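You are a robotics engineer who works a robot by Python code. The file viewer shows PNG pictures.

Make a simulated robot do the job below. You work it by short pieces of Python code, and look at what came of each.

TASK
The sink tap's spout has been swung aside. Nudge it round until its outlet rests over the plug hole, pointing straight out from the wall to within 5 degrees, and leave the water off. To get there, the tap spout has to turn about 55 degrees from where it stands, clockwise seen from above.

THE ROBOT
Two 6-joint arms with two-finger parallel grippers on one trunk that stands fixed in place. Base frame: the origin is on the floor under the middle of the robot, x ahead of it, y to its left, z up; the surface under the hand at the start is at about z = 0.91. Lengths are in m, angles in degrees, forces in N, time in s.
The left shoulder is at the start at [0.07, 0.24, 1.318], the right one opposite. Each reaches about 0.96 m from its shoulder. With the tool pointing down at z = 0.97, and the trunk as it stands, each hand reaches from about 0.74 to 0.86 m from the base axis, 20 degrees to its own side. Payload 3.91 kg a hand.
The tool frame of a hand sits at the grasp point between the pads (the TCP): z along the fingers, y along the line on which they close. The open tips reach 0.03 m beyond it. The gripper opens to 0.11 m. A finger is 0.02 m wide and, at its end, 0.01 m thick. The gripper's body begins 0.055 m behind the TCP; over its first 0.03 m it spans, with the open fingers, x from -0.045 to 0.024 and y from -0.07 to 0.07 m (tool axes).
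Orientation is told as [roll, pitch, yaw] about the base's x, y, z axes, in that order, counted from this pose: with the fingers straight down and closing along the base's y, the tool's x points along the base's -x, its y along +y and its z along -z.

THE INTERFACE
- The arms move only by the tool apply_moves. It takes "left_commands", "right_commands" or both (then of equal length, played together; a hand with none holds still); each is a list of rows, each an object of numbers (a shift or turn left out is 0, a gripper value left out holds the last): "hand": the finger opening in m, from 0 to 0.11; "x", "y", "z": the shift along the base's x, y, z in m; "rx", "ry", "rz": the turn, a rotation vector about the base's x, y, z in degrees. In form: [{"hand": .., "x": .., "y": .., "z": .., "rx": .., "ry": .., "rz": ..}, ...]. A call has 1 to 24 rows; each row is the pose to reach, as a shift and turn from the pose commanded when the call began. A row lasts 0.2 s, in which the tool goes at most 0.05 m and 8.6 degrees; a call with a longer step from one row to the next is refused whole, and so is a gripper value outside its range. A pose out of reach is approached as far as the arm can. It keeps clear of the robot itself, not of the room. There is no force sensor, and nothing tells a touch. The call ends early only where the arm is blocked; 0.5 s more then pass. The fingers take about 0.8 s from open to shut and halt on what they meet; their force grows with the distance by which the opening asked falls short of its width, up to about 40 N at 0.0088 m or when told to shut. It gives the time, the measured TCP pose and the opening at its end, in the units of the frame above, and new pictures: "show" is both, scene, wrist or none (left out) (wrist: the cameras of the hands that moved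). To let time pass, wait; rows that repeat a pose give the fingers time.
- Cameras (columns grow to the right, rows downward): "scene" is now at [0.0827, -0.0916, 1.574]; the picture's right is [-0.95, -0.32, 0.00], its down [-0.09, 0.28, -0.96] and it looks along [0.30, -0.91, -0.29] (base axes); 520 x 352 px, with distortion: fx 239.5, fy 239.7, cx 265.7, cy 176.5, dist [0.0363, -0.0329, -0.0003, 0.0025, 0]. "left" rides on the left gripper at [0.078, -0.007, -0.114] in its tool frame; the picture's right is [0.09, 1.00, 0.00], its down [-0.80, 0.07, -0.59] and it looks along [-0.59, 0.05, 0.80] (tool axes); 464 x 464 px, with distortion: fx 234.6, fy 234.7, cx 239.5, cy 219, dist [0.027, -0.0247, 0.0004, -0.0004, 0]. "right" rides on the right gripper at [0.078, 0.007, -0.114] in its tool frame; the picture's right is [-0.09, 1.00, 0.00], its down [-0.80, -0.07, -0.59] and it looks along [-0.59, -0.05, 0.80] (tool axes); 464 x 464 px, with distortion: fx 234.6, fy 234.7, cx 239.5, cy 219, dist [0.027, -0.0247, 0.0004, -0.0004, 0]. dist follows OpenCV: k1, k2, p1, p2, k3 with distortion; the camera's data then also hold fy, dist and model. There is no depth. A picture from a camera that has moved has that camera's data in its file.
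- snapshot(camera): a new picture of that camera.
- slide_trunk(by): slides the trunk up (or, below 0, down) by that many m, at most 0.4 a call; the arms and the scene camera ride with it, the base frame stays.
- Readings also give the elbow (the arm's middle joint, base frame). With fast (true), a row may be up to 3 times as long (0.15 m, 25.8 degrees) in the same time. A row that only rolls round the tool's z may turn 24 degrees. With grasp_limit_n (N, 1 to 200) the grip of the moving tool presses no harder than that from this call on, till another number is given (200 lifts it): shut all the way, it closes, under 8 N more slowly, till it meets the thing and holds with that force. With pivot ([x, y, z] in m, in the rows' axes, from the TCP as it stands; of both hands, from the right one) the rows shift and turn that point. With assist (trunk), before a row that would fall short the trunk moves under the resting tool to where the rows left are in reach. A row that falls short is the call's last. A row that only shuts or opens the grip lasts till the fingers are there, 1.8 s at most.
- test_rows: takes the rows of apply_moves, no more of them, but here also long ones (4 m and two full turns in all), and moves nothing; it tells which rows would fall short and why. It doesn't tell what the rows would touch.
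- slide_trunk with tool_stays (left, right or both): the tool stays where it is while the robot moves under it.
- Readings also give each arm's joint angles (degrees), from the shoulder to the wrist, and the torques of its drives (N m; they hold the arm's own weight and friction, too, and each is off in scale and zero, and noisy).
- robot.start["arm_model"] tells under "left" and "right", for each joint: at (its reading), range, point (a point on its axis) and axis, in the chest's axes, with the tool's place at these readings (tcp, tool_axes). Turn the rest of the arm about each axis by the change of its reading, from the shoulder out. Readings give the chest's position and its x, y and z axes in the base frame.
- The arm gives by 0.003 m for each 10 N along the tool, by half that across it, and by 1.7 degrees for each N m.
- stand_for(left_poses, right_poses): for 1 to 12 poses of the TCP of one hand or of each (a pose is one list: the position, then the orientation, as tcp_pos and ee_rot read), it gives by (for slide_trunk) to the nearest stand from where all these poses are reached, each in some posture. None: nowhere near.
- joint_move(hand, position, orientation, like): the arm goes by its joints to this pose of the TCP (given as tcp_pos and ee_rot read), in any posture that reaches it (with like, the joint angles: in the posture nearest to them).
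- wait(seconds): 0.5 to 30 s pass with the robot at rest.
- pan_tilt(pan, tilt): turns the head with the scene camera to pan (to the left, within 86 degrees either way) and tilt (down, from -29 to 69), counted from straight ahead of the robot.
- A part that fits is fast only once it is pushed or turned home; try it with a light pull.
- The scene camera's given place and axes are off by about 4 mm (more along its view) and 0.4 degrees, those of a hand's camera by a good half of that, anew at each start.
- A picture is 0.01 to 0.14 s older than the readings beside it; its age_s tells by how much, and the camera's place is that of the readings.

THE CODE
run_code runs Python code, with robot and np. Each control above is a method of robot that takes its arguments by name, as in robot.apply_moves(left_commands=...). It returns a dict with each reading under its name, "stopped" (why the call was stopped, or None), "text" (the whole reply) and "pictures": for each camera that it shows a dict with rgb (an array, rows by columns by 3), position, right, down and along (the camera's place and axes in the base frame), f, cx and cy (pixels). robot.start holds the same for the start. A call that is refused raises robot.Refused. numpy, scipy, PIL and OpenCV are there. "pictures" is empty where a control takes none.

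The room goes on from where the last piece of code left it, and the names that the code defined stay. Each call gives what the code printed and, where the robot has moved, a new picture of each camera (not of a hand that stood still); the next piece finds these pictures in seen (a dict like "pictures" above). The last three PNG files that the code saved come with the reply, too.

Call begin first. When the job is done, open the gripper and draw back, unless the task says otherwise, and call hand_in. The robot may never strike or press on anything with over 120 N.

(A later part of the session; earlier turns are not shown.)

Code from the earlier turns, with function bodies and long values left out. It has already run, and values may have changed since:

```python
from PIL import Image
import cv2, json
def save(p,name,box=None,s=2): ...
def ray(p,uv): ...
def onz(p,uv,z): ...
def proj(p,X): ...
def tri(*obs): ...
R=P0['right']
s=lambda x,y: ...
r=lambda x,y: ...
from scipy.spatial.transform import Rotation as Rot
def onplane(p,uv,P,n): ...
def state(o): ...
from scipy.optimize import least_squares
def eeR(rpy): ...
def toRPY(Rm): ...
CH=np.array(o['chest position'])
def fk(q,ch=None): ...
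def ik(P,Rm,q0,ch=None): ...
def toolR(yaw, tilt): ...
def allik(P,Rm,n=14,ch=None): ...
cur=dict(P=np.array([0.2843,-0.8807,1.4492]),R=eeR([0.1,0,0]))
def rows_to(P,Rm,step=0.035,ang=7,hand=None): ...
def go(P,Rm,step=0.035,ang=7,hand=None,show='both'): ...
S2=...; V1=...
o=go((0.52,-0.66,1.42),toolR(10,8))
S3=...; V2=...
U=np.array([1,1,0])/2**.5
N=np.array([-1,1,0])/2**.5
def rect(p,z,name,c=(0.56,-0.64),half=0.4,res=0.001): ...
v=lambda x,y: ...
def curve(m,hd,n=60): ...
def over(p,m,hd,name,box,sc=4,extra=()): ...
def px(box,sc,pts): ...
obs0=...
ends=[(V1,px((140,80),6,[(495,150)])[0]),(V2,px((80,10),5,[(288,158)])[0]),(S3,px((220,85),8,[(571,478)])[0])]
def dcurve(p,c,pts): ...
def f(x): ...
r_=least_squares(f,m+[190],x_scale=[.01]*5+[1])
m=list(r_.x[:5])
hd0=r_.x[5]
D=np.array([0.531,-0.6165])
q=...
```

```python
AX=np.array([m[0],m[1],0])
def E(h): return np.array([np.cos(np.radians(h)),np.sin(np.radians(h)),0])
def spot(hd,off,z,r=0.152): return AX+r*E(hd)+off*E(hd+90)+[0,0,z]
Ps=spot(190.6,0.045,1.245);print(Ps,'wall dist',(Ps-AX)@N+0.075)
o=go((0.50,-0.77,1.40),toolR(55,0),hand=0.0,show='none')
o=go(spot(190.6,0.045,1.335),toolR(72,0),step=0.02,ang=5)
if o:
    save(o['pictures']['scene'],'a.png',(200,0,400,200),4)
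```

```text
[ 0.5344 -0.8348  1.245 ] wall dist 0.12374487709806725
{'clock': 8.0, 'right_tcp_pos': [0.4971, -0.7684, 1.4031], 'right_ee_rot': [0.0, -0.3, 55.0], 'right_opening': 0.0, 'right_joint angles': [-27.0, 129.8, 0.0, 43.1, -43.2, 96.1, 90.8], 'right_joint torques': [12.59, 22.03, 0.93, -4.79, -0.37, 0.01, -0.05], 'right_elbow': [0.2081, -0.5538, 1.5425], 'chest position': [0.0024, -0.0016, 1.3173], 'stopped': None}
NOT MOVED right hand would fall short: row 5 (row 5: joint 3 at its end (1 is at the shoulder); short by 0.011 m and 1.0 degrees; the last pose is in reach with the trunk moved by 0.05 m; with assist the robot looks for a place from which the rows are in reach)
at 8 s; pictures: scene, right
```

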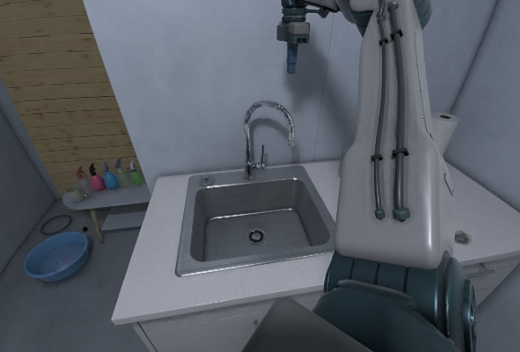

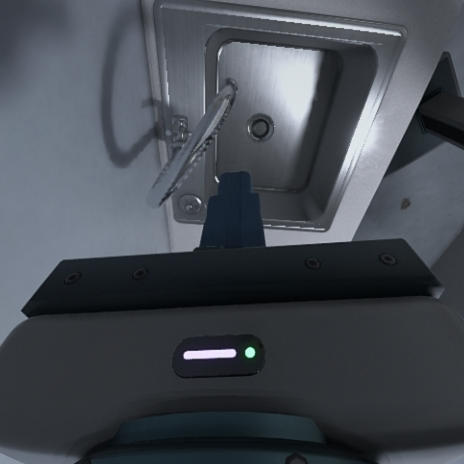

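```python
path=[(spot(190.6,0.045,1.32),72),(spot(190.6,0.045,1.245),72),(spot(175,0.0235,1.245),64),(spot(155,0.0235,1.245),54),(spot(135,0.0235,1.245),45),(spot(135,0.05,1.245),45),(spot(135,0.05,1.40),45)]
for dz in [0,0.04,0.08,0.12]:
    print('dz',dz);q=[-27.0, 129.8, 0.0, 43.1, -43.2, 96.1, 90.8]
    for P,yaw in path:
        q,er=ik(P,toolR(yaw,0),q,CH+[0,0,dz]);print('  ',P,q.round(0),round(er,4),fk(q,CH+[0,0,dz])[2][3].round(2))
```

```text
dz 0
   [ 0.5344 -0.8348  1.32  ] [-63. 130.   0.   6. -21. 101.  57.] 0.0065 [ 0.31 -0.55  1.42]
   [ 0.5344 -0.8348  1.245 ] [-59. 128.   0.  22. -24.  88.  61.] 0.0 [ 0.3  -0.56  1.43]
   [ 0.5221 -0.7727  1.245 ] [-36. 124.   0.  53. -43.  79.  85.] 0.0 [ 0.22 -0.58  1.49]
   [ 0.5278 -0.7196  1.245 ] [-30. 125.   0.  64. -47.  76. 105.] 0.0 [ 0.2  -0.58  1.51]
   [ 0.5514 -0.6717  1.245 ] [-31. 129.   0.  69. -44.  73. 118.] 0.0 [ 0.22 -0.56  1.53]
   [ 0.5327 -0.6905  1.245 ] [-29. 126.   0.  69. -48.  75. 118.] 0.0 [ 0.2  -0.57  1.52]
   [ 0.5327 -0.6905  1.4   ] [-25. 135.   0.  55. -40.  91. 111.] 0.0 [ 0.21 -0.53  1.57]
dz 0.04
   [ 0.5344 -0.8348  1.32  ] [-63. 129.   0.  13. -21.  95.  58.] 0.0 [ 0.31 -0.56  1.46]
   [ 0.5344 -0.8348  1.245 ] [-60. 127.   0.  27. -24.  83.  62.] 0.0 [ 0.29 -0.57  1.46]
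   [ 0.5221 -0.7727  1.245 ] [-39. 123.   0.  55. -43.  74.  86.] 0.0 [ 0.23 -0.58  1.52]
   [ 0.5278 -0.7196  1.245 ] [-33. 123.   0.  66. -48.  72. 105.] 0.0 [ 0.21 -0.58  1.53]
   [ 0.5514 -0.6717  1.245 ] [-34. 128.   0.  71. -44.  68. 119.] 0.0 [ 0.23 -0.56  1.55]
   [ 0.5327 -0.6905  1.245 ] [-31. 124.   0.  71. -48.  70. 119.] 0.0 [ 0.21 -0.58  1.54]
   [ 0.5327 -0.6905  1.4   ] [-25. 132.   0.  60. -43.  86. 113.] 0.0 [ 0.2  -0.54  1.6 ]
dz 0.08
   [ 0.5344 -0.8348  1.32  ] [-59. 128.   0.  23. -24.  87.  61.] 0.0 [ 0.29 -0.57  1.51]
   [ 0.5344 -0.8348  1.245 ] [-63. 126.   0.  29. -22.  78.  62.] 0.0 [ 0.29 -0.57  1.49]
   [ 0.5221 -0.7727  1.245 ] [-43. 122.   0.  56. -41.  70.  86.] 0.0 [ 0.23 -0.59  1.54]
   [ 0.5278 -0.7196  1.245 ] [-37. 122.   0.  67. -47.  67. 105.] 0.0 [ 0.22 -0.59  1.56]
   [ 0.5514 -0.6717  1.245 ] [-38. 127.   0.  72. -44.  64. 119.] 0.0 [ 0.24 -0.57  1.58]
   [ 0.5327 -0.6905  1.245 ] [-35. 123.   0.  72. -48.  66. 119.] 0.0 [ 0.22 -0.58  1.57]
   [ 0.5327 -0.6905  1.4   ] [-25. 130.   0.  64. -45.  82. 115.] 0.0 [ 0.2  -0.56  1.62]
dz 0.12
   [ 0.5344 -0.8348  1.32  ] [-60. 126.   0.  27. -24.  82.  62.] 0.0 [ 0.29 -0.57  1.54]
   [ 0.5344 -0.8348  1.245 ] [-66. 125.   0.  31. -20.  74.  62.] 0.0017 [ 0.3  -0.57  1.52]
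   [ 0.5221 -0.7727  1.245 ] [-47. 122.   0.  56. -39.  66.  85.] 0.0 [ 0.24 -0.59  1.57]
   [ 0.5278 -0.7196  1.245 ] [-41. 122.   0.  68. -46.  63. 105.] 0.0 [ 0.23 -0.59  1.59]
   [ 0.5514 -0.6717  1.245 ] [-42. 127.   0.  72. -43.  60. 118.] 0.0 [ 0.25 -0.57  1.6 ]
   [ 0.5327 -0.6905  1.245 ] [-40. 123.   0.  72. -47.  61. 118.] 0.0 [ 0.23 -0.58  1.6 ]
   [ 0.5327 -0.6905  1.4   ] [-27. 127.   0.  67. -46.  78. 117.] 0.0 [ 0.2  -0.57  1.65]
at 8 s; pictures: none, as the robot has not moved
```

```python
def ori(hd,yaw,t=20): return Rot.from_rotvec(E(hd+90)*t,degrees=True).as_matrix()@toolR(yaw,0)
def yawof(hd): return 45+(hd-135)*40/55.6
path=[(190.6,0.045,1.33),(190.6,0.045,1.243),(175,0.0235,1.243),(155,0.0235,1.243),(135,0.0235,1.243),(135,0.05,1.243),(135,0.05,1.40)]
q=[-27.0, 129.8, 0.0, 43.1, -43.2, 96.1, 90.8]
for hd,off,z in path:
    P=spot(hd,off,z);Rm=ori(hd,yawof(hd))
    q,er=ik(P,Rm,q);pts=fk(q)[2]
    cam=P+Rm@[0.11,0,-0.114]
    print('  ',P,q.round(0),round(er,4),pts[3].round(2),'wall: wrist',round((pts[5]-AX)@N+.075,3),'cam',round((cam-AX)@N+.075,3))
o=go(spot(190.6,0.045,1.33),ori(190.6,yawof(190.6)),step=0.02,ang=5)
if o:
    save(o['pictures']['scene'],'a.png',(200,0,400,200),4)
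```

```text
[ 0.5344 -0.8348  1.33  ] [-39. 123.   0.  32. -24.  81.  49.] 0.0 [ 0.23 -0.58  1.48] wall: wrist 0.16 cam 0.074
   [ 0.5344 -0.8348  1.243 ] [-39. 119.   0.  42. -27.  70.  50.] 0.0 [ 0.21 -0.6   1.46] wall: wrist 0.16 cam 0.074
   [ 0.5221 -0.7727  1.243 ] [-15. 111.   0.  68. -59.  64.  84.] 0.0 [ 0.13 -0.62  1.45] wall: wrist 0.226 cam 0.152
   [ 0.5278 -0.7196  1.243 ] [-11. 111.   0.  81. -74.  64. 114.] 0.0 [ 0.12 -0.62  1.46] wall: wrist 0.271 cam 0.218
   [ 0.5514 -0.6717  1.243 ] [-19. 122.   0.  86. -72.  59. 138.] 0.0 [ 0.16 -0.59  1.52] wall: wrist 0.292 cam 0.266
   [ 0.5327 -0.6905  1.243 ] [-14. 117.   0.  86. -77.  63. 137.] 0.0 [ 0.14 -0.61  1.49] wall: wrist 0.292 cam 0.266
   [ 0.5327 -0.6905  1.4   ] [-11. 129.   0.  75. -61.  73. 125.] 0.0 [ 0.14 -0.56  1.57] wall: wrist 0.292 cam 0.266
{'clock': 10.1, 'right_tcp_pos': [0.5326, -0.8343, 1.3296], 'right_ee_rot': [-19.3, -5.4, 85.6], 'right_opening': 0.0, 'right_joint angles': [-35.3, 122.7, 0.0, 34.8, -27.0, 80.0, 50.3], 'right_joint torques': [13.98, 21.76, 0.37, -5.69, 0.13, -0.16, -0.05], 'right_elbow': [0.2138, -0.5846, 1.4878], 'chest position': [0.0032, -0.0012, 1.3171], 'stopped': None}
at 10 s; pictures: scene, right, a.png
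```

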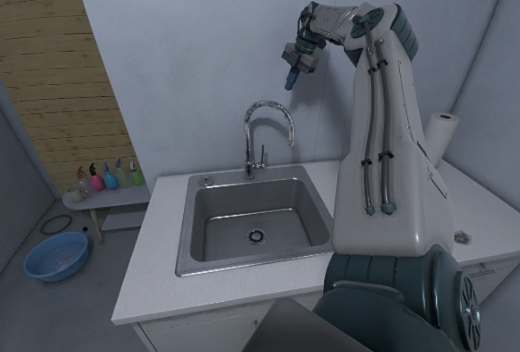

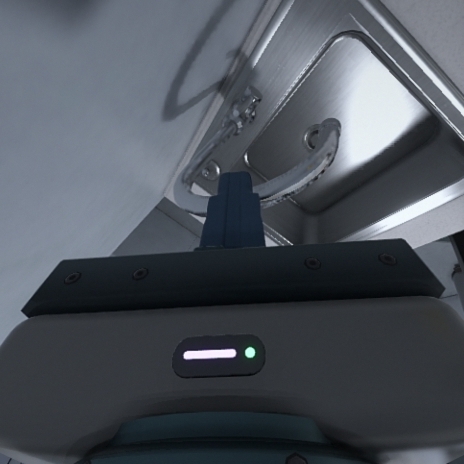

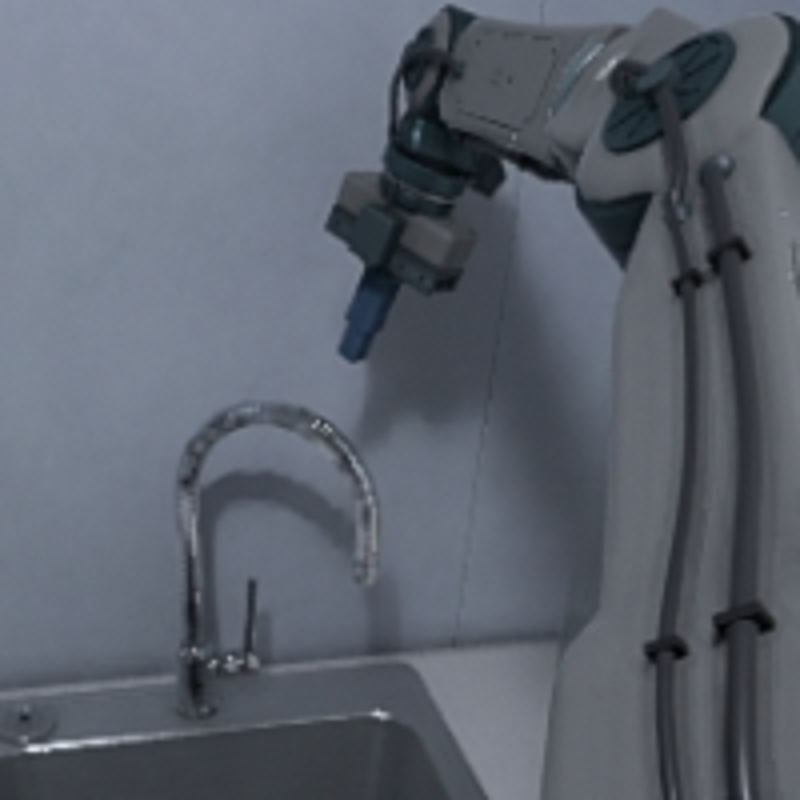

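```python
over(o['pictures']['right'],m,hd0,'a.png',(160,80,360,250),5)
o=go(spot(190.6,0.045,1.248,0.155),ori(190.6,yawof(190.6)),step=0.012,ang=5)
if o:
    over(o['pictures']['right'],m,hd0,'b.png',(100,0,464,260),3)
    save(o['pictures']['scene'],'c.png',(200,20,380,200),5)
```

```text
{'clock': 11.9, 'right_tcp_pos': [0.5292, -0.8331, 1.2519], 'right_ee_rot': [-19.2, -5.4, 86.0], 'right_opening': 0.0, 'right_joint angles': [-35.2, 117.9, 0.0, 43.6, -30.3, 70.8, 50.9], 'right_joint torques': [12.39, 23.05, 0.62, -5.58, 0.12, -0.16, -0.04], 'right_elbow': [0.1975, -0.6023, 1.4651], 'chest position': [0.0027, -0.0009, 1.3172], 'stopped': None}
at 12 s; pictures: scene, right, a.png, b.png, c.png
```

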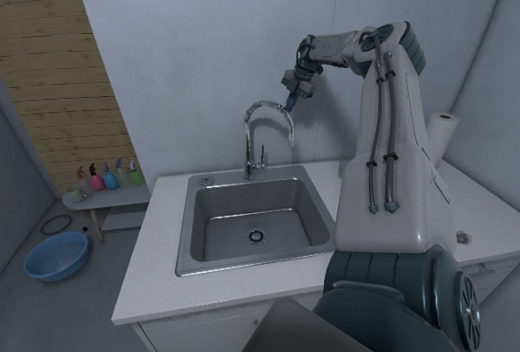

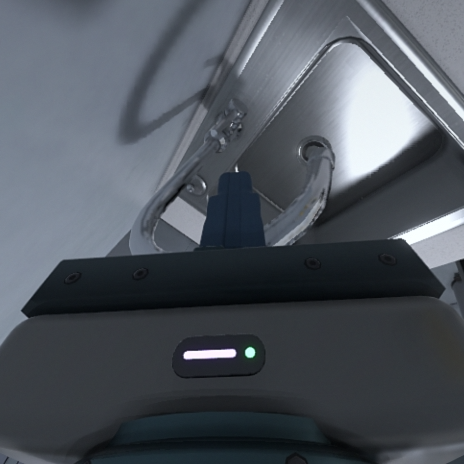

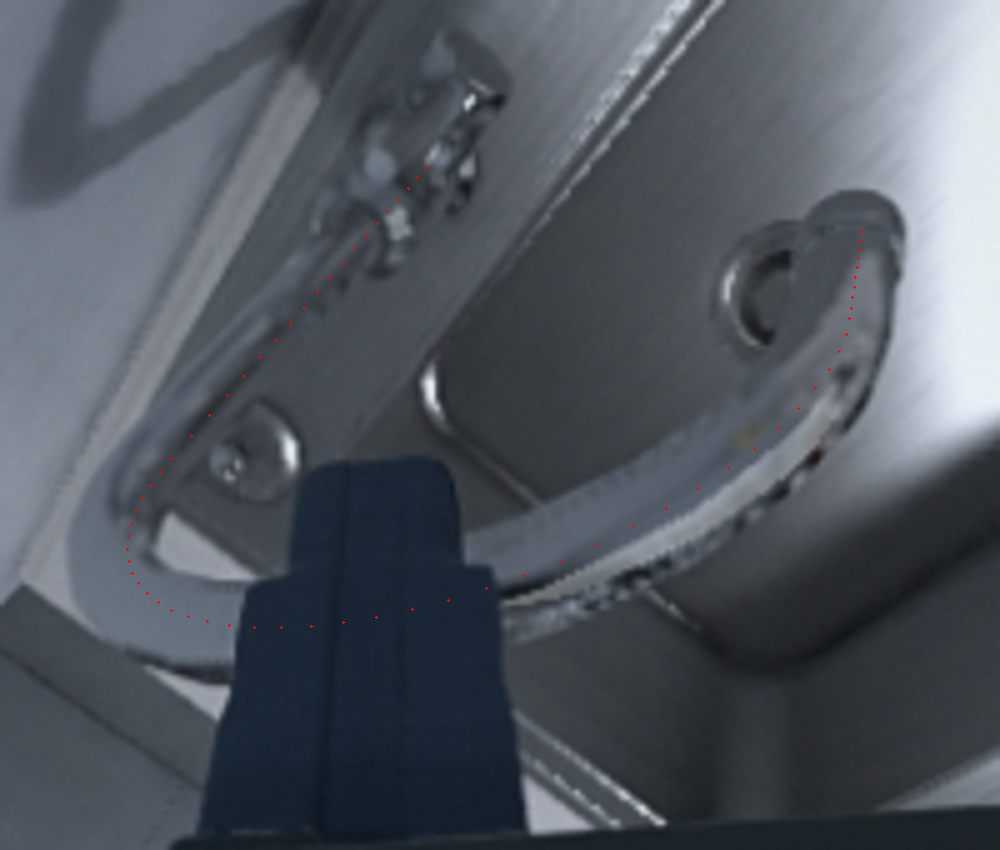

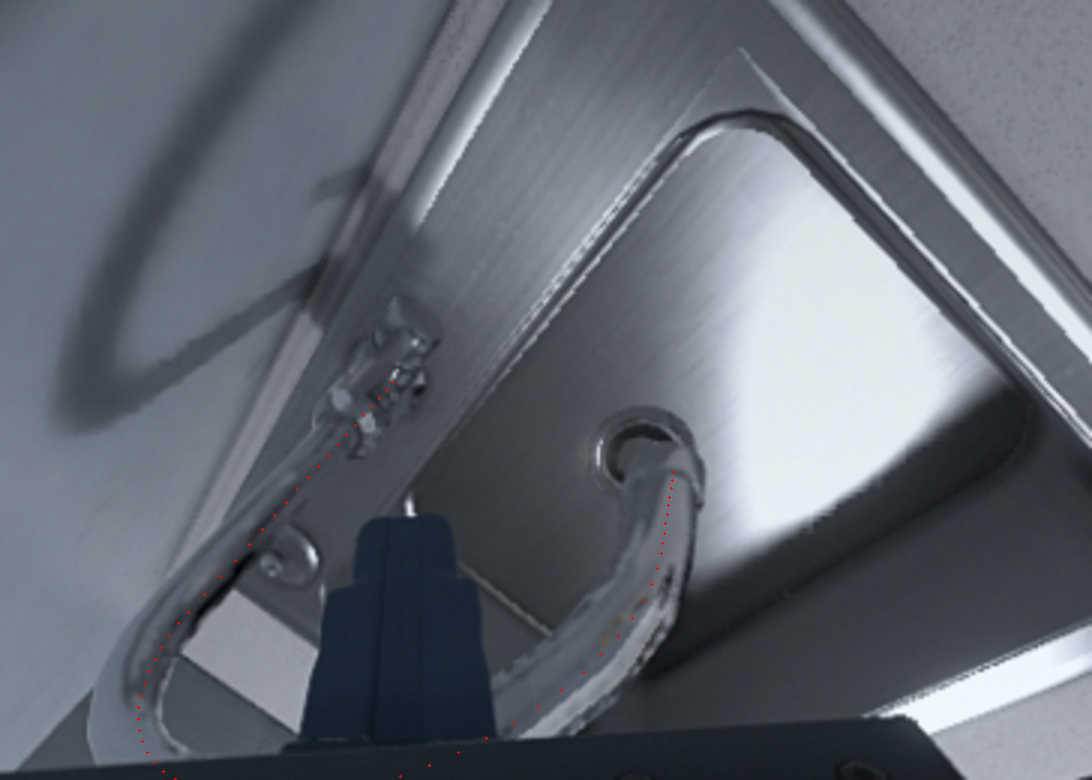

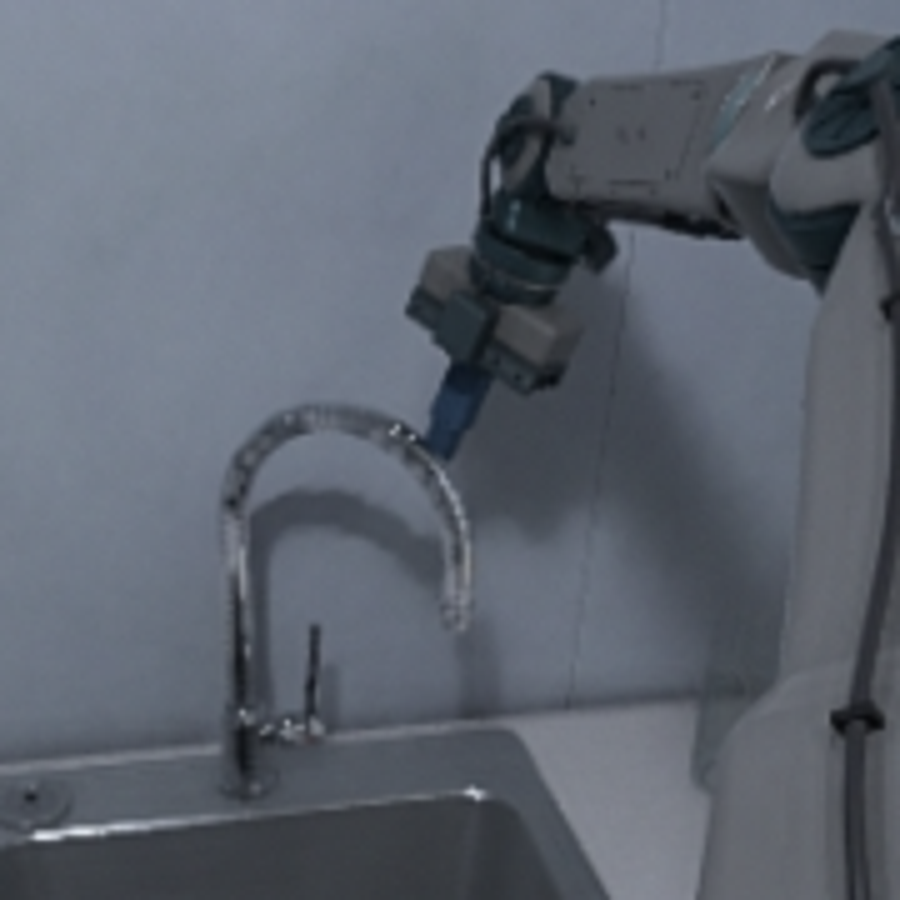

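```python
def follow(poses,show='both'):
    rows=[]
    for P,Rm in poses:
        d=np.array(P)-cur['P'];rv=Rot.from_matrix(Rm@cur['R'].T).as_rotvec(degrees=True)
        rows.append(dict(zip(['x','y','z','rx','ry','rz'],map(float,np.r_[d,rv]))))
    t=robot.test_rows(right_commands=rows)['text']
    if 'would fall short' in t: print('NOT MOVED',t);return None
    o=robot.apply_moves(right_commands=rows,show=show)
    cur['P']=np.array(poses[-1][0],float);cur['R']=poses[-1][1]
    state(o);print('cmd',cur['P']);return o
ZP=1.239;RP=0.153;OFF=0.0235
def pp(hd,off=OFF,z=ZP): return spot(hd,off,z,RP),ori(hd,yawof(hd))
poses=[pp(190.6,0.045,1.243),pp(190.6,0.045)]+[pp(190.6,f_) for f_ in np.linspace(0.041,OFF,6)]+[pp(h_) for h_ in np.linspace(189.3,175,12)]
o=follow(poses)
if o:
    over(o['pictures']['right'],m,175,'b.png',(100,0,464,260),3)
    over(o['pictures']['scene'],m,175,'c.png',(200,50,350,200),6)
```

```text
{'clock': 16.6, 'right_tcp_pos': [0.5187, -0.7704, 1.2401], 'right_ee_rot': [-19.9, -3.9, 74.3], 'right_opening': 0.0, 'right_joint angles': [-12.2, 109.2, 0.0, 69.6, -62.5, 65.4, 85.6], 'right_joint torques': [9.67, 25.87, 1.36, -2.6, -0.06, -0.35, -0.09], 'right_elbow': [0.1176, -0.6241, 1.4454], 'chest position': [0.0026, -0.0011, 1.3166], 'stopped': None}
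cmd [ 0.5211 -0.7727  1.239 ]
at 17 s; pictures: scene, right, b.png, c.png
```

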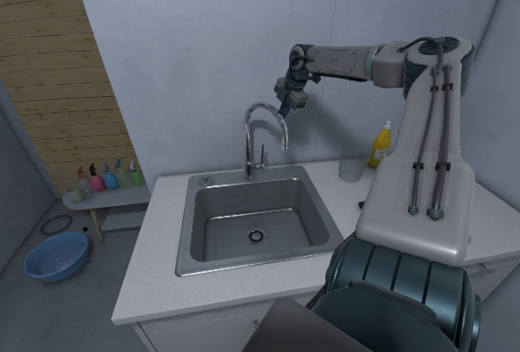

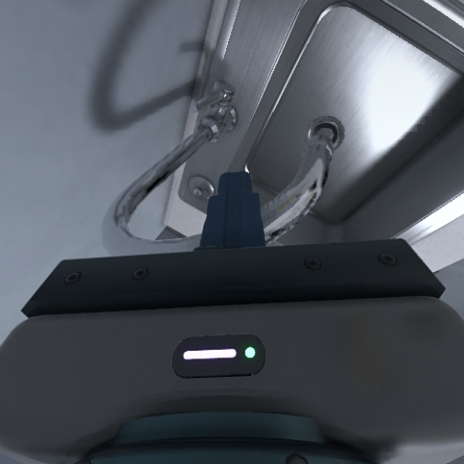

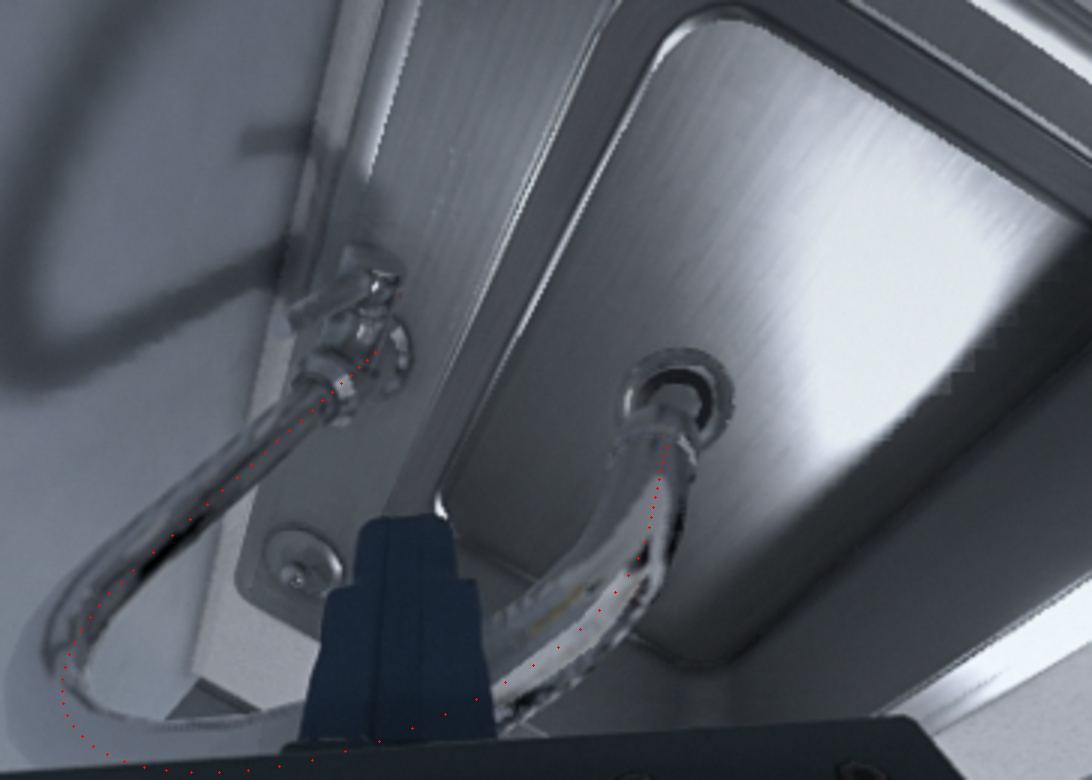

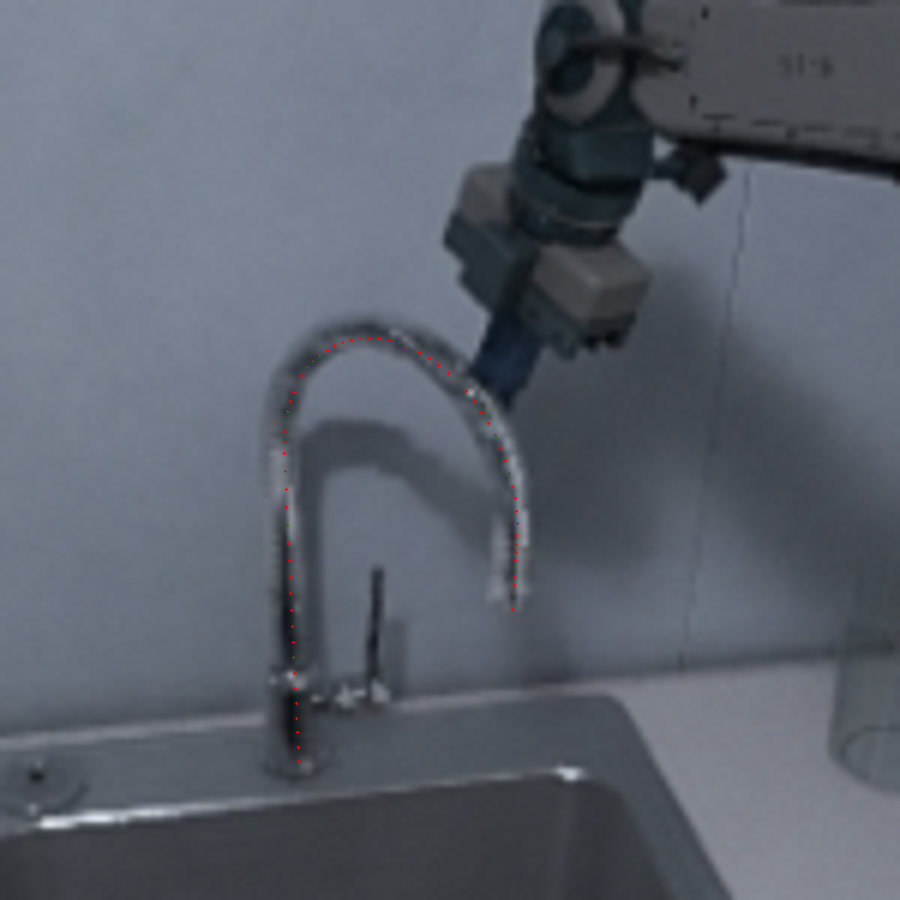

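```python
o=follow([pp(h_) for h_ in np.linspace(173.6,143,22)])
if o:
    over(o['pictures']['right'],m,143,'b.png',(100,0,464,260),3)
    over(o['pictures']['scene'],m,143,'c.png',(200,70,330,250),6)
```

```text
{'clock': 21.5, 'right_tcp_pos': [0.5373, -0.6867, 1.2421], 'right_ee_rot': [-19.8, -0.8, 51.1], 'right_opening': 0.0, 'right_joint angles': [-12.9, 115.5, 0.0, 86.5, -76.1, 62.2, 130.2], 'right_joint torques': [10.19, 22.4, 0.61, -3.57, -0.23, -0.17, 0.01], 'right_elbow': [0.1301, -0.6101, 1.4823], 'chest position': [0.003, -0.0006, 1.3166], 'stopped': None}
cmd [ 0.5392 -0.6893  1.239 ]
at 21 s; pictures: scene, right, b.png, c.png
```

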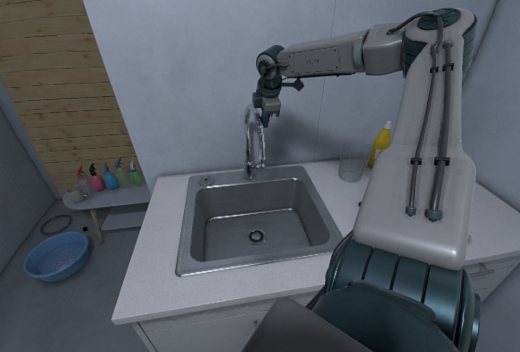

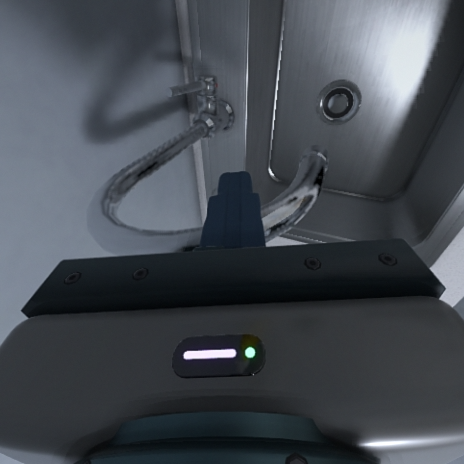

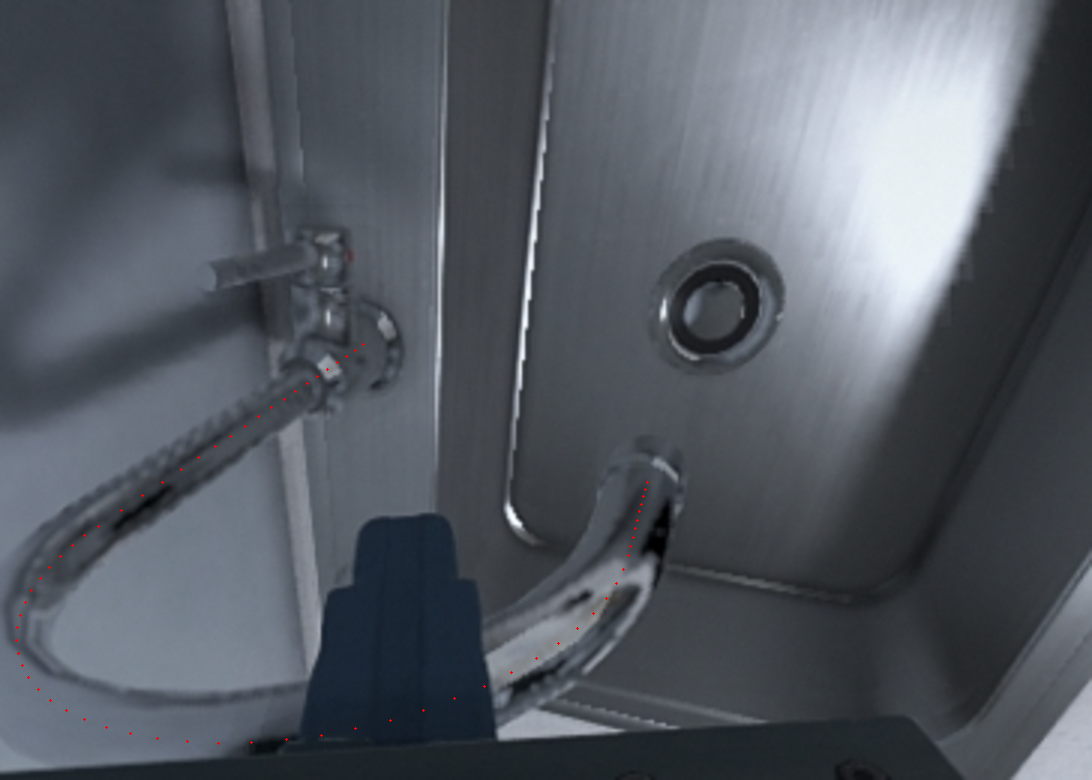

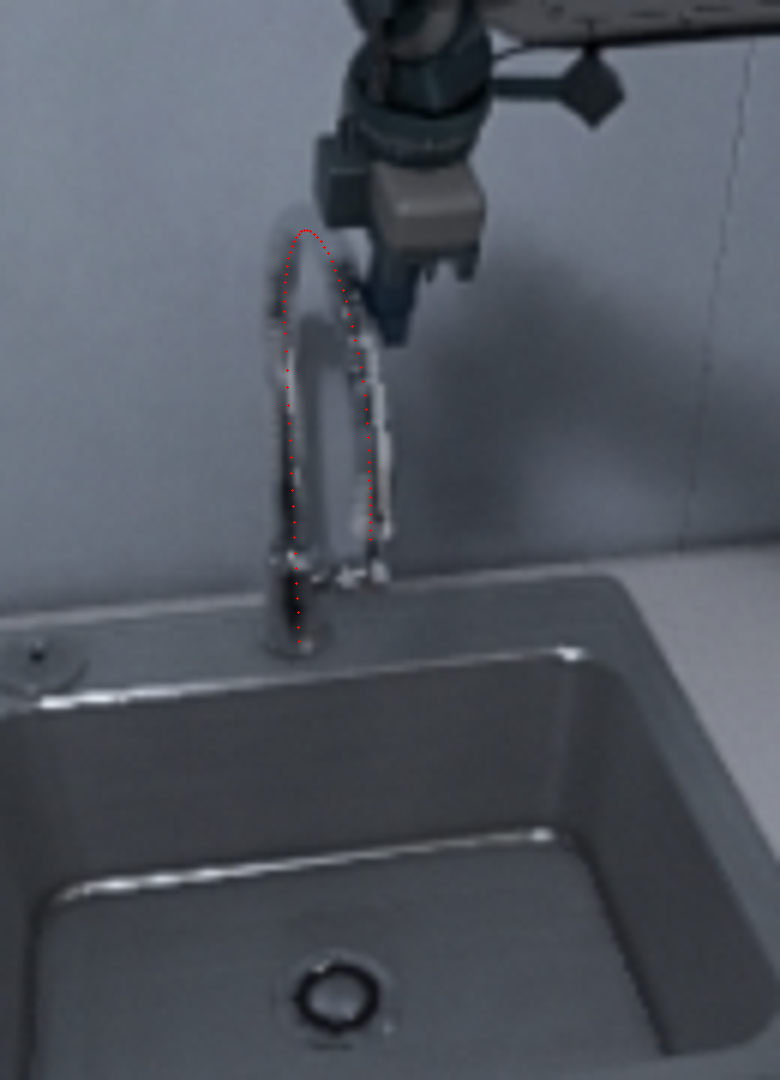

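```python
o=follow([pp(h_) for h_ in np.linspace(142,134.6,9)]+[pp(134.6)]*2,show='none')
o=follow([pp(134.6,f_) for f_ in np.linspace(0.028,0.055,5)])
if o:
    W1=o['pictures']['right'];S5=o['pictures']['scene']
    over(W1,m,135,'b.png',(100,0,464,260),3)
    over(S5,m,135,'c.png',(200,70,330,250),6)
```

```text
{'clock': 23.7, 'right_tcp_pos': [0.5479, -0.6687, 1.2412], 'right_ee_rot': [-19.9, -0.1, 44.7], 'right_opening': 0.0, 'right_joint angles': [-17.2, 120.8, 0.0, 87.8, -74.3, 59.9, 139.6], 'right_joint torques': [12.64, 21.08, 0.46, -3.31, -0.47, -0.1, -0.04], 'right_elbow': [0.152, -0.5904, 1.5126], 'chest position': [0.0027, -0.0002, 1.3159], 'stopped': None}
cmd [ 0.5514 -0.6701  1.239 ]
{'clock': 25.2, 'right_tcp_pos': [0.5273, -0.69, 1.242], 'right_ee_rot': [-19.8, -0.3, 44.6], 'right_opening': 0.0, 'right_joint angles': [-11.3, 114.4, 0.0, 88.1, -80.2, 65.3, 138.1], 'right_joint torques': [10.39, 22.78, 0.85, -3.47, -0.5, -0.09, 0.0], 'right_elbow': [0.1229, -0.6124, 1.4802], 'chest position': [0.0023, -0.0006, 1.316], 'stopped': None}
cmd [ 0.5289 -0.6923  1.239 ]
at 25 s; pictures: scene, right, b.png, c.png
```

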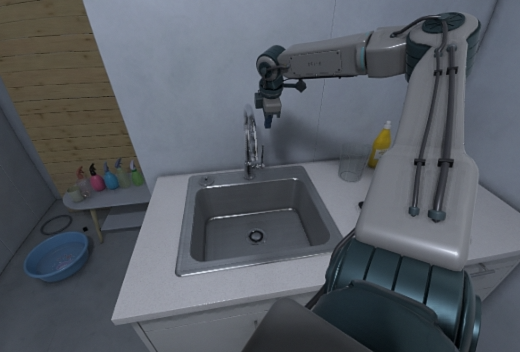

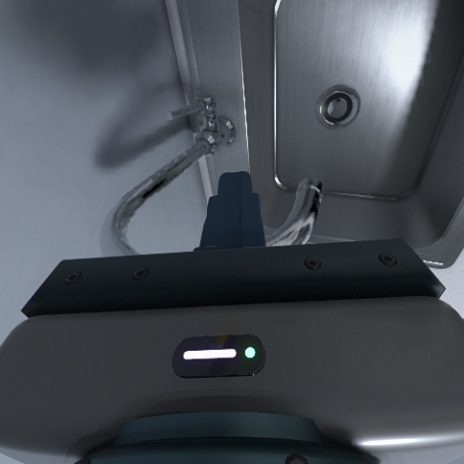

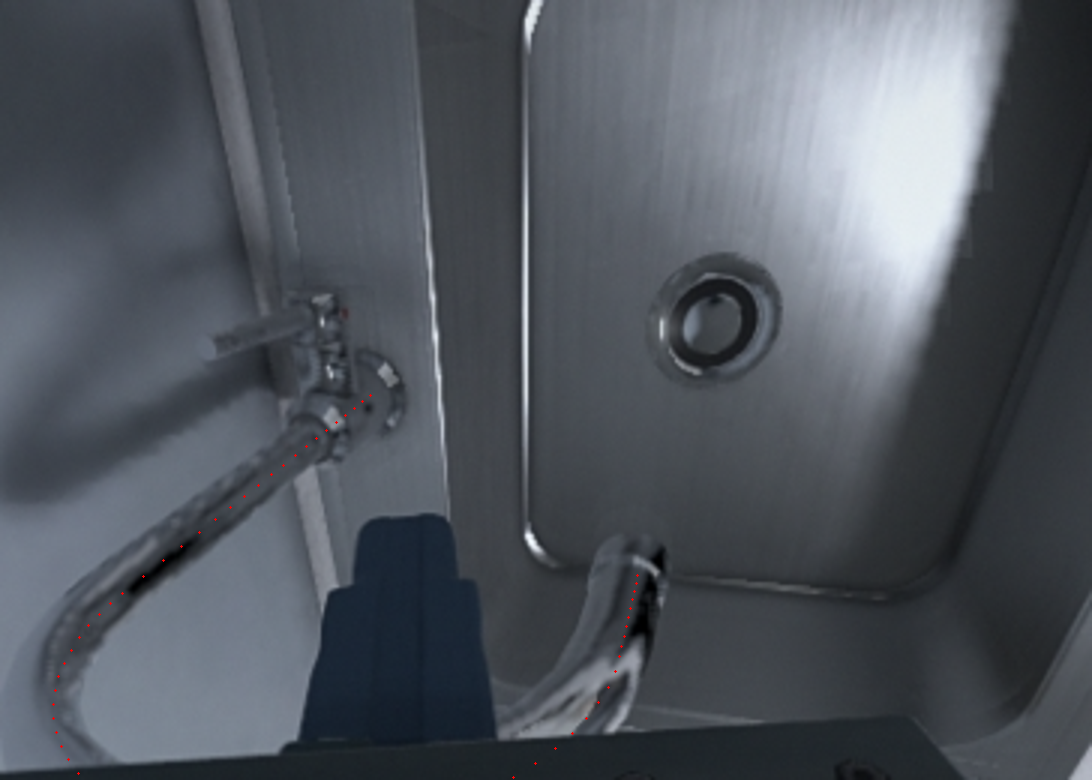

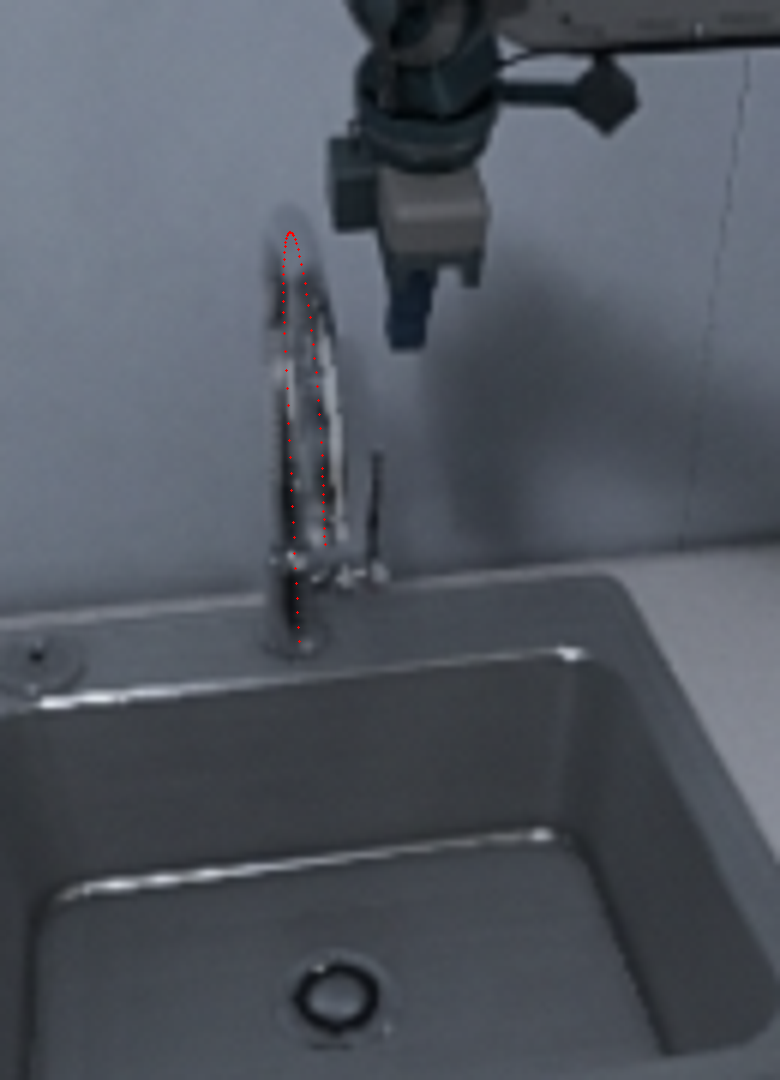

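```python
o=go(spot(134.6,0.055,1.40,RP),cur['R'],step=0.025,show='none')
Rv=toolR(45,-10)
camT=AX+0.17*E(135)+[0,0,1.53]
Pv=camT-Rv@np.array([0.078,0.007,-0.114]);print(Pv)
o=go(Pv,Rv,step=0.025,ang=5,hand=0.11)
if o:
    W2=o['pictures']['right'];S6=o['pictures']['scene']
    print('cam off plane',(W2['position']-AX)@U)
    over(W2,m,135,'b.png',(110,20,320,160),5,extra=[np.array([0.531,-0.6165,0.732])])
    rect(W2,1.2,'c.png',c=(0.6,-0.687),half=0.16,res=0.0004)
```

```text
{'clock': 27.3, 'right_tcp_pos': [0.5274, -0.6895, 1.4024], 'right_ee_rot': [-19.8, -0.3, 44.6], 'right_opening': 0.0, 'right_joint angles': [-8.3, 128.7, 0.0, 76.3, -62.0, 73.9, 126.3], 'right_joint torques': [10.68, 20.88, 0.96, -5.62, -0.4, -0.22, 0.02], 'right_elbow': [0.1255, -0.5615, 1.5676], 'chest position': [0.0025, -0.0005, 1.3159], 'stopped': None}
[ 0.6006 -0.607   1.4042]
NOT MOVED right hand would fall short: row 5 (row 5: joint 2 at its end (1 is at the shoulder); short by 0.009 m and 2.0 degrees; the last pose is in reach with the trunk moved by 0.05 m; with assist the robot looks for a place from which the rows are in reach)
at 27 s; pictures: scene, right
```

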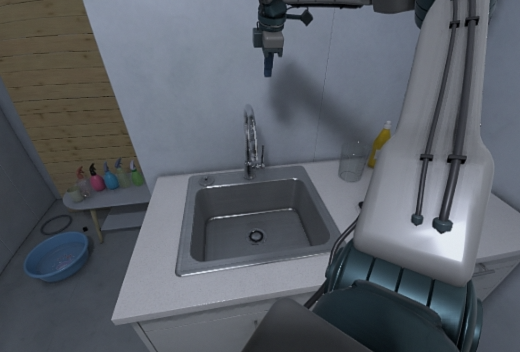

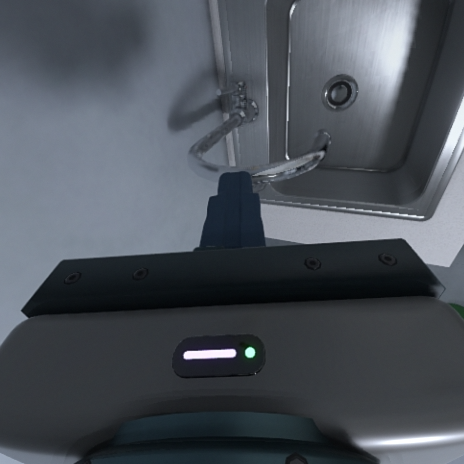

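```python
Rv=Rot.from_rotvec(E(225)*10,degrees=True).as_matrix()@toolR(45,-4)
camT=AX+0.24*E(135)+[0,0,1.51]
Pv=camT-Rv@np.array([0.078,0.007,-0.114]);print(Pv)
o=go(Pv,Rv,step=0.025,ang=5,hand=0.11)
if o:
    W2=o['pictures']['right'];S6=o['pictures']['scene']
    print('cam off plane',(W2['position']-AX)@U)
    over(W2,m,135,'b.png',(100,0,320,150),5,extra=[np.array([0.531,-0.6165,0.732])])
    rect(W2,1.2,'c.png',c=(0.6,-0.687),half=0.16,res=0.0004)
```

```text
[ 0.5747 -0.563   1.3939]
{'clock': 29.1, 'right_tcp_pos': [0.572, -0.5596, 1.3974], 'right_ee_rot': [-10.3, 3.8, 44.5], 'right_opening': 0.11, 'right_joint angles': [-19.1, 145.0, 0.0, 78.3, -43.0, 74.9, 130.5], 'right_joint torques': [14.45, 14.07, 0.47, -6.82, -0.2, -0.01, -0.05], 'right_elbow': [0.1998, -0.4762, 1.6265], 'chest position': [0.0031, 0.0001, 1.3173], 'stopped': None}
cam off plane -0.00017266334070122354
at 29 s; pictures: scene, right, b.png, c.png
```

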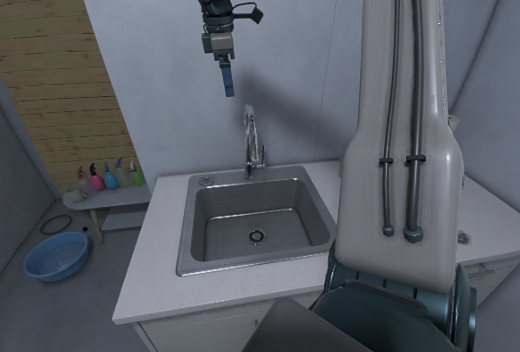

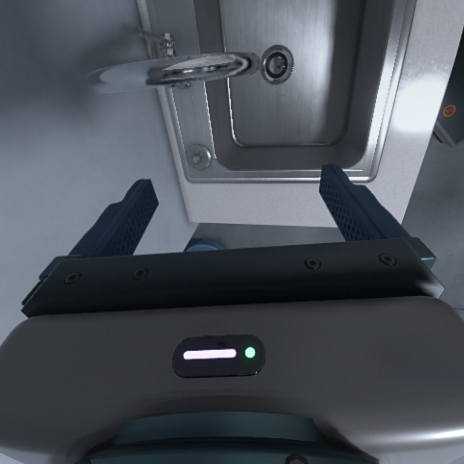

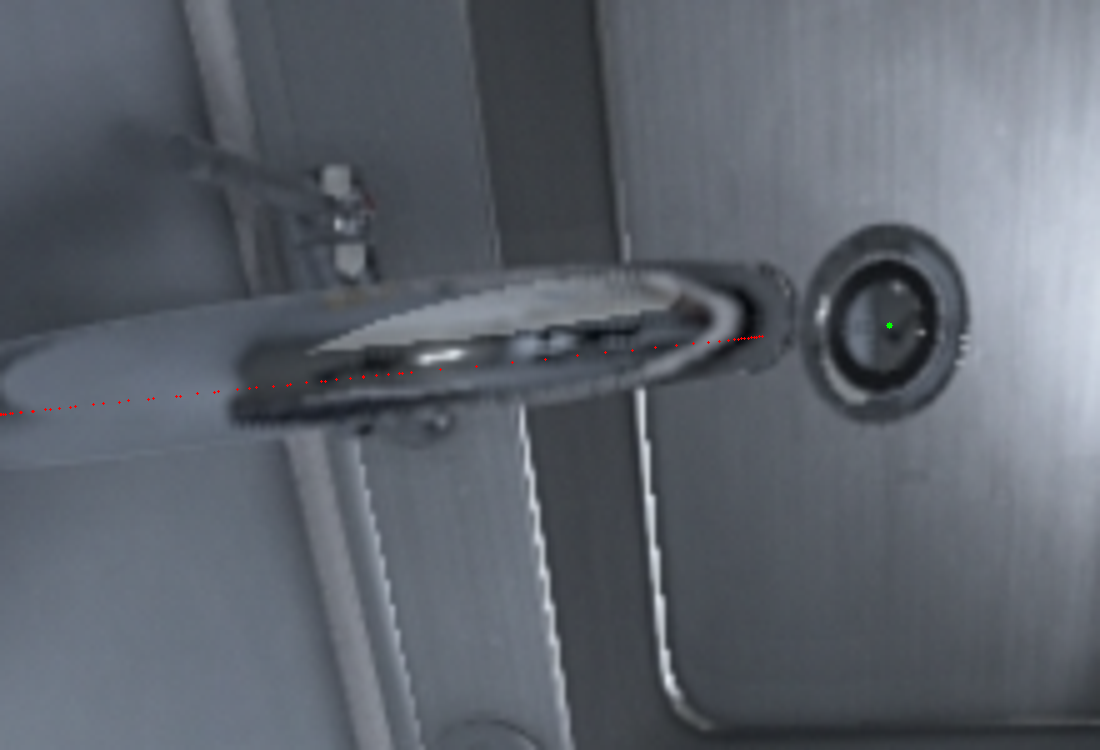

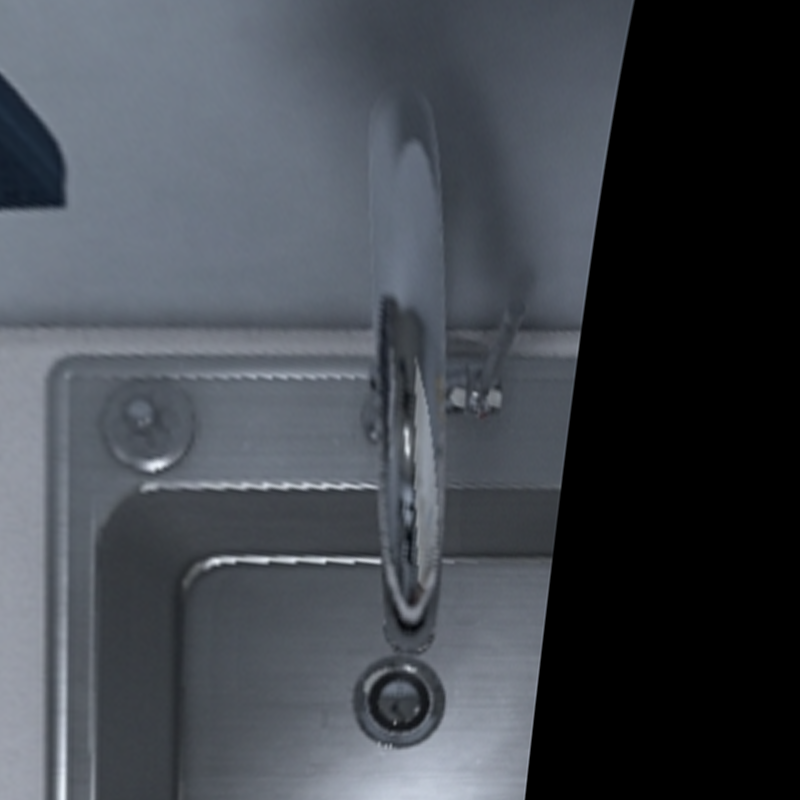

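```python
o=go((0.42,-0.64,1.42),toolR(30,12),step=0.03,ang=5,hand=0.11)
if o:
    robot.wait(seconds=2)
    Sf=robot.snapshot(camera='scene')['pictures']['scene']
    a=Image.fromarray(S2['rgb']).crop((190,85,400,280)).resize((630,585),Image.BICUBIC)
    b=Image.fromarray(Sf['rgb']).crop((190,85,400,280)).resize((630,585),Image.BICUBIC)
    Image.fromarray(np.hstack([a,b])).save('a.png')
    over(o['pictures']['right'],m,136,'b.png',(100,20,340,240),4)
```

```text
{'clock': 30.9, 'right_tcp_pos': [0.4172, -0.638, 1.4238], 'right_ee_rot': [0.0, -12.1, 30.0], 'right_opening': 0.11, 'right_joint angles': [15.1, 116.1, 0.0, 84.8, -58.4, 97.2, 146.5], 'right_joint torques': [5.34, 22.02, 1.17, -3.56, 0.1, 0.02, -0.05], 'right_elbow': [0.0435, -0.608, 1.4968], 'chest position': [0.002, -0.0028, 1.317], 'stopped': None}
at 33 s; pictures: scene, right, a.png, b.png
```

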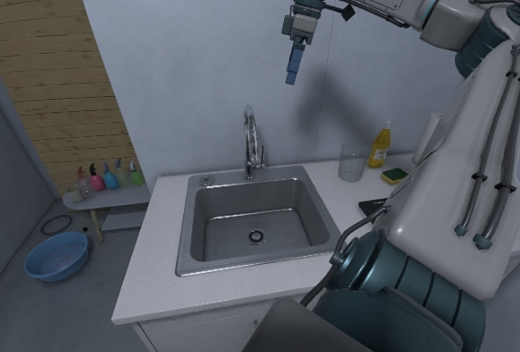

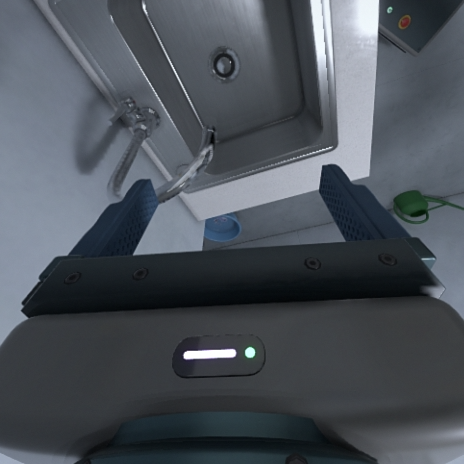

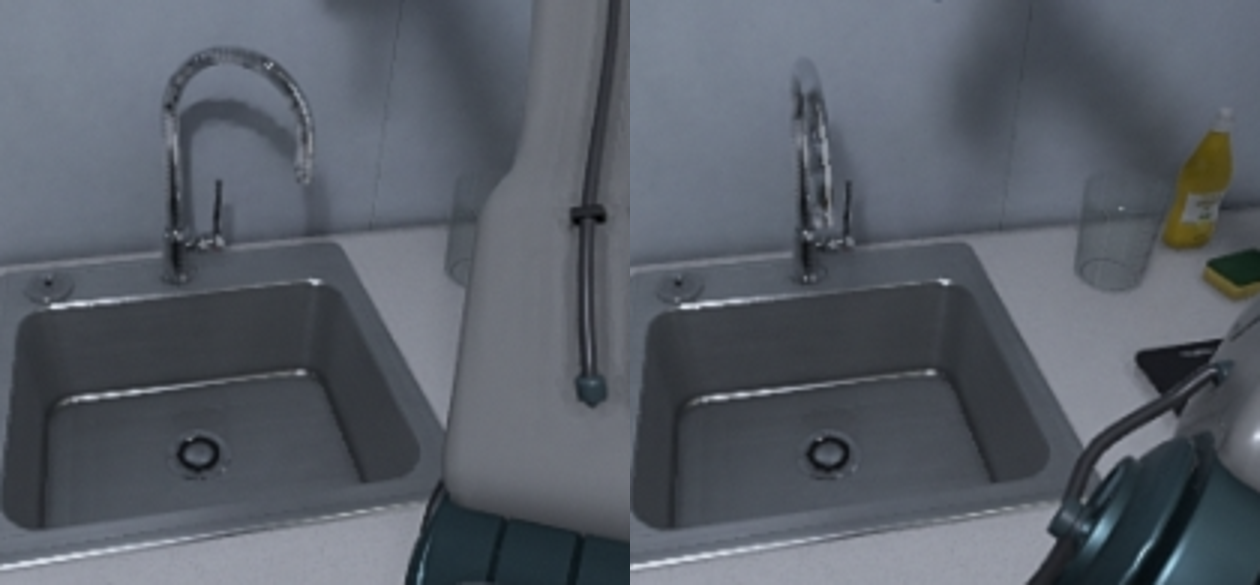

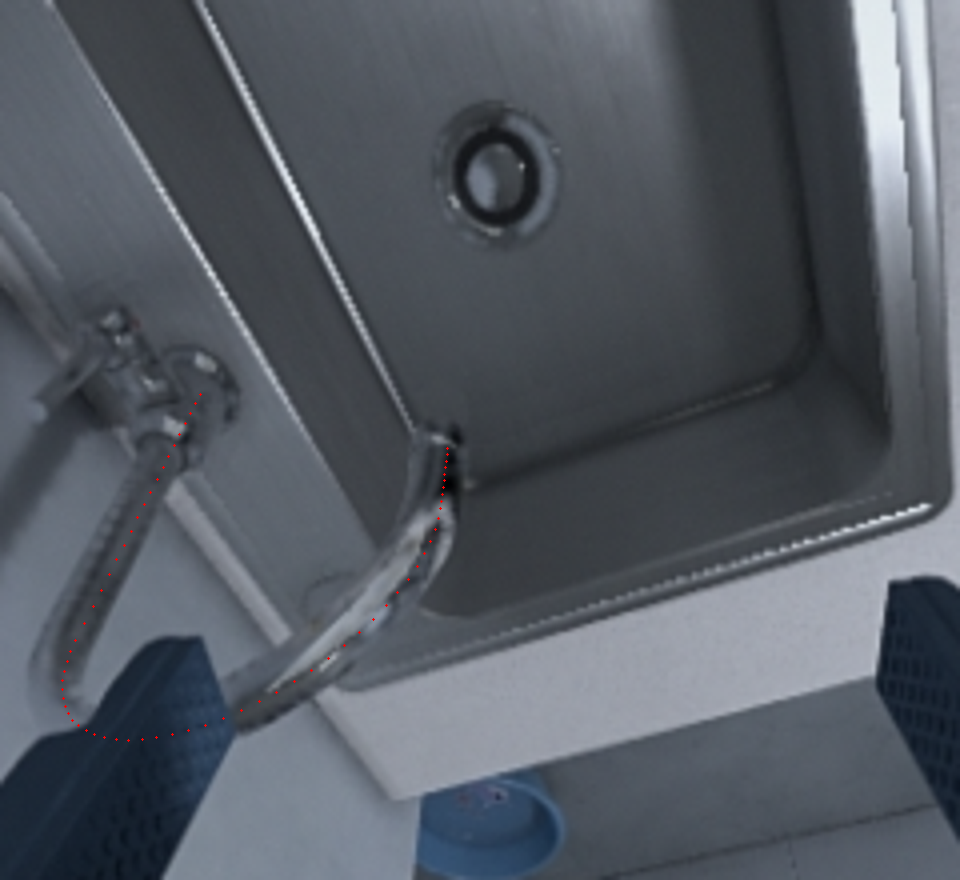

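Request:
hand_in()

```text
Handed in.
```

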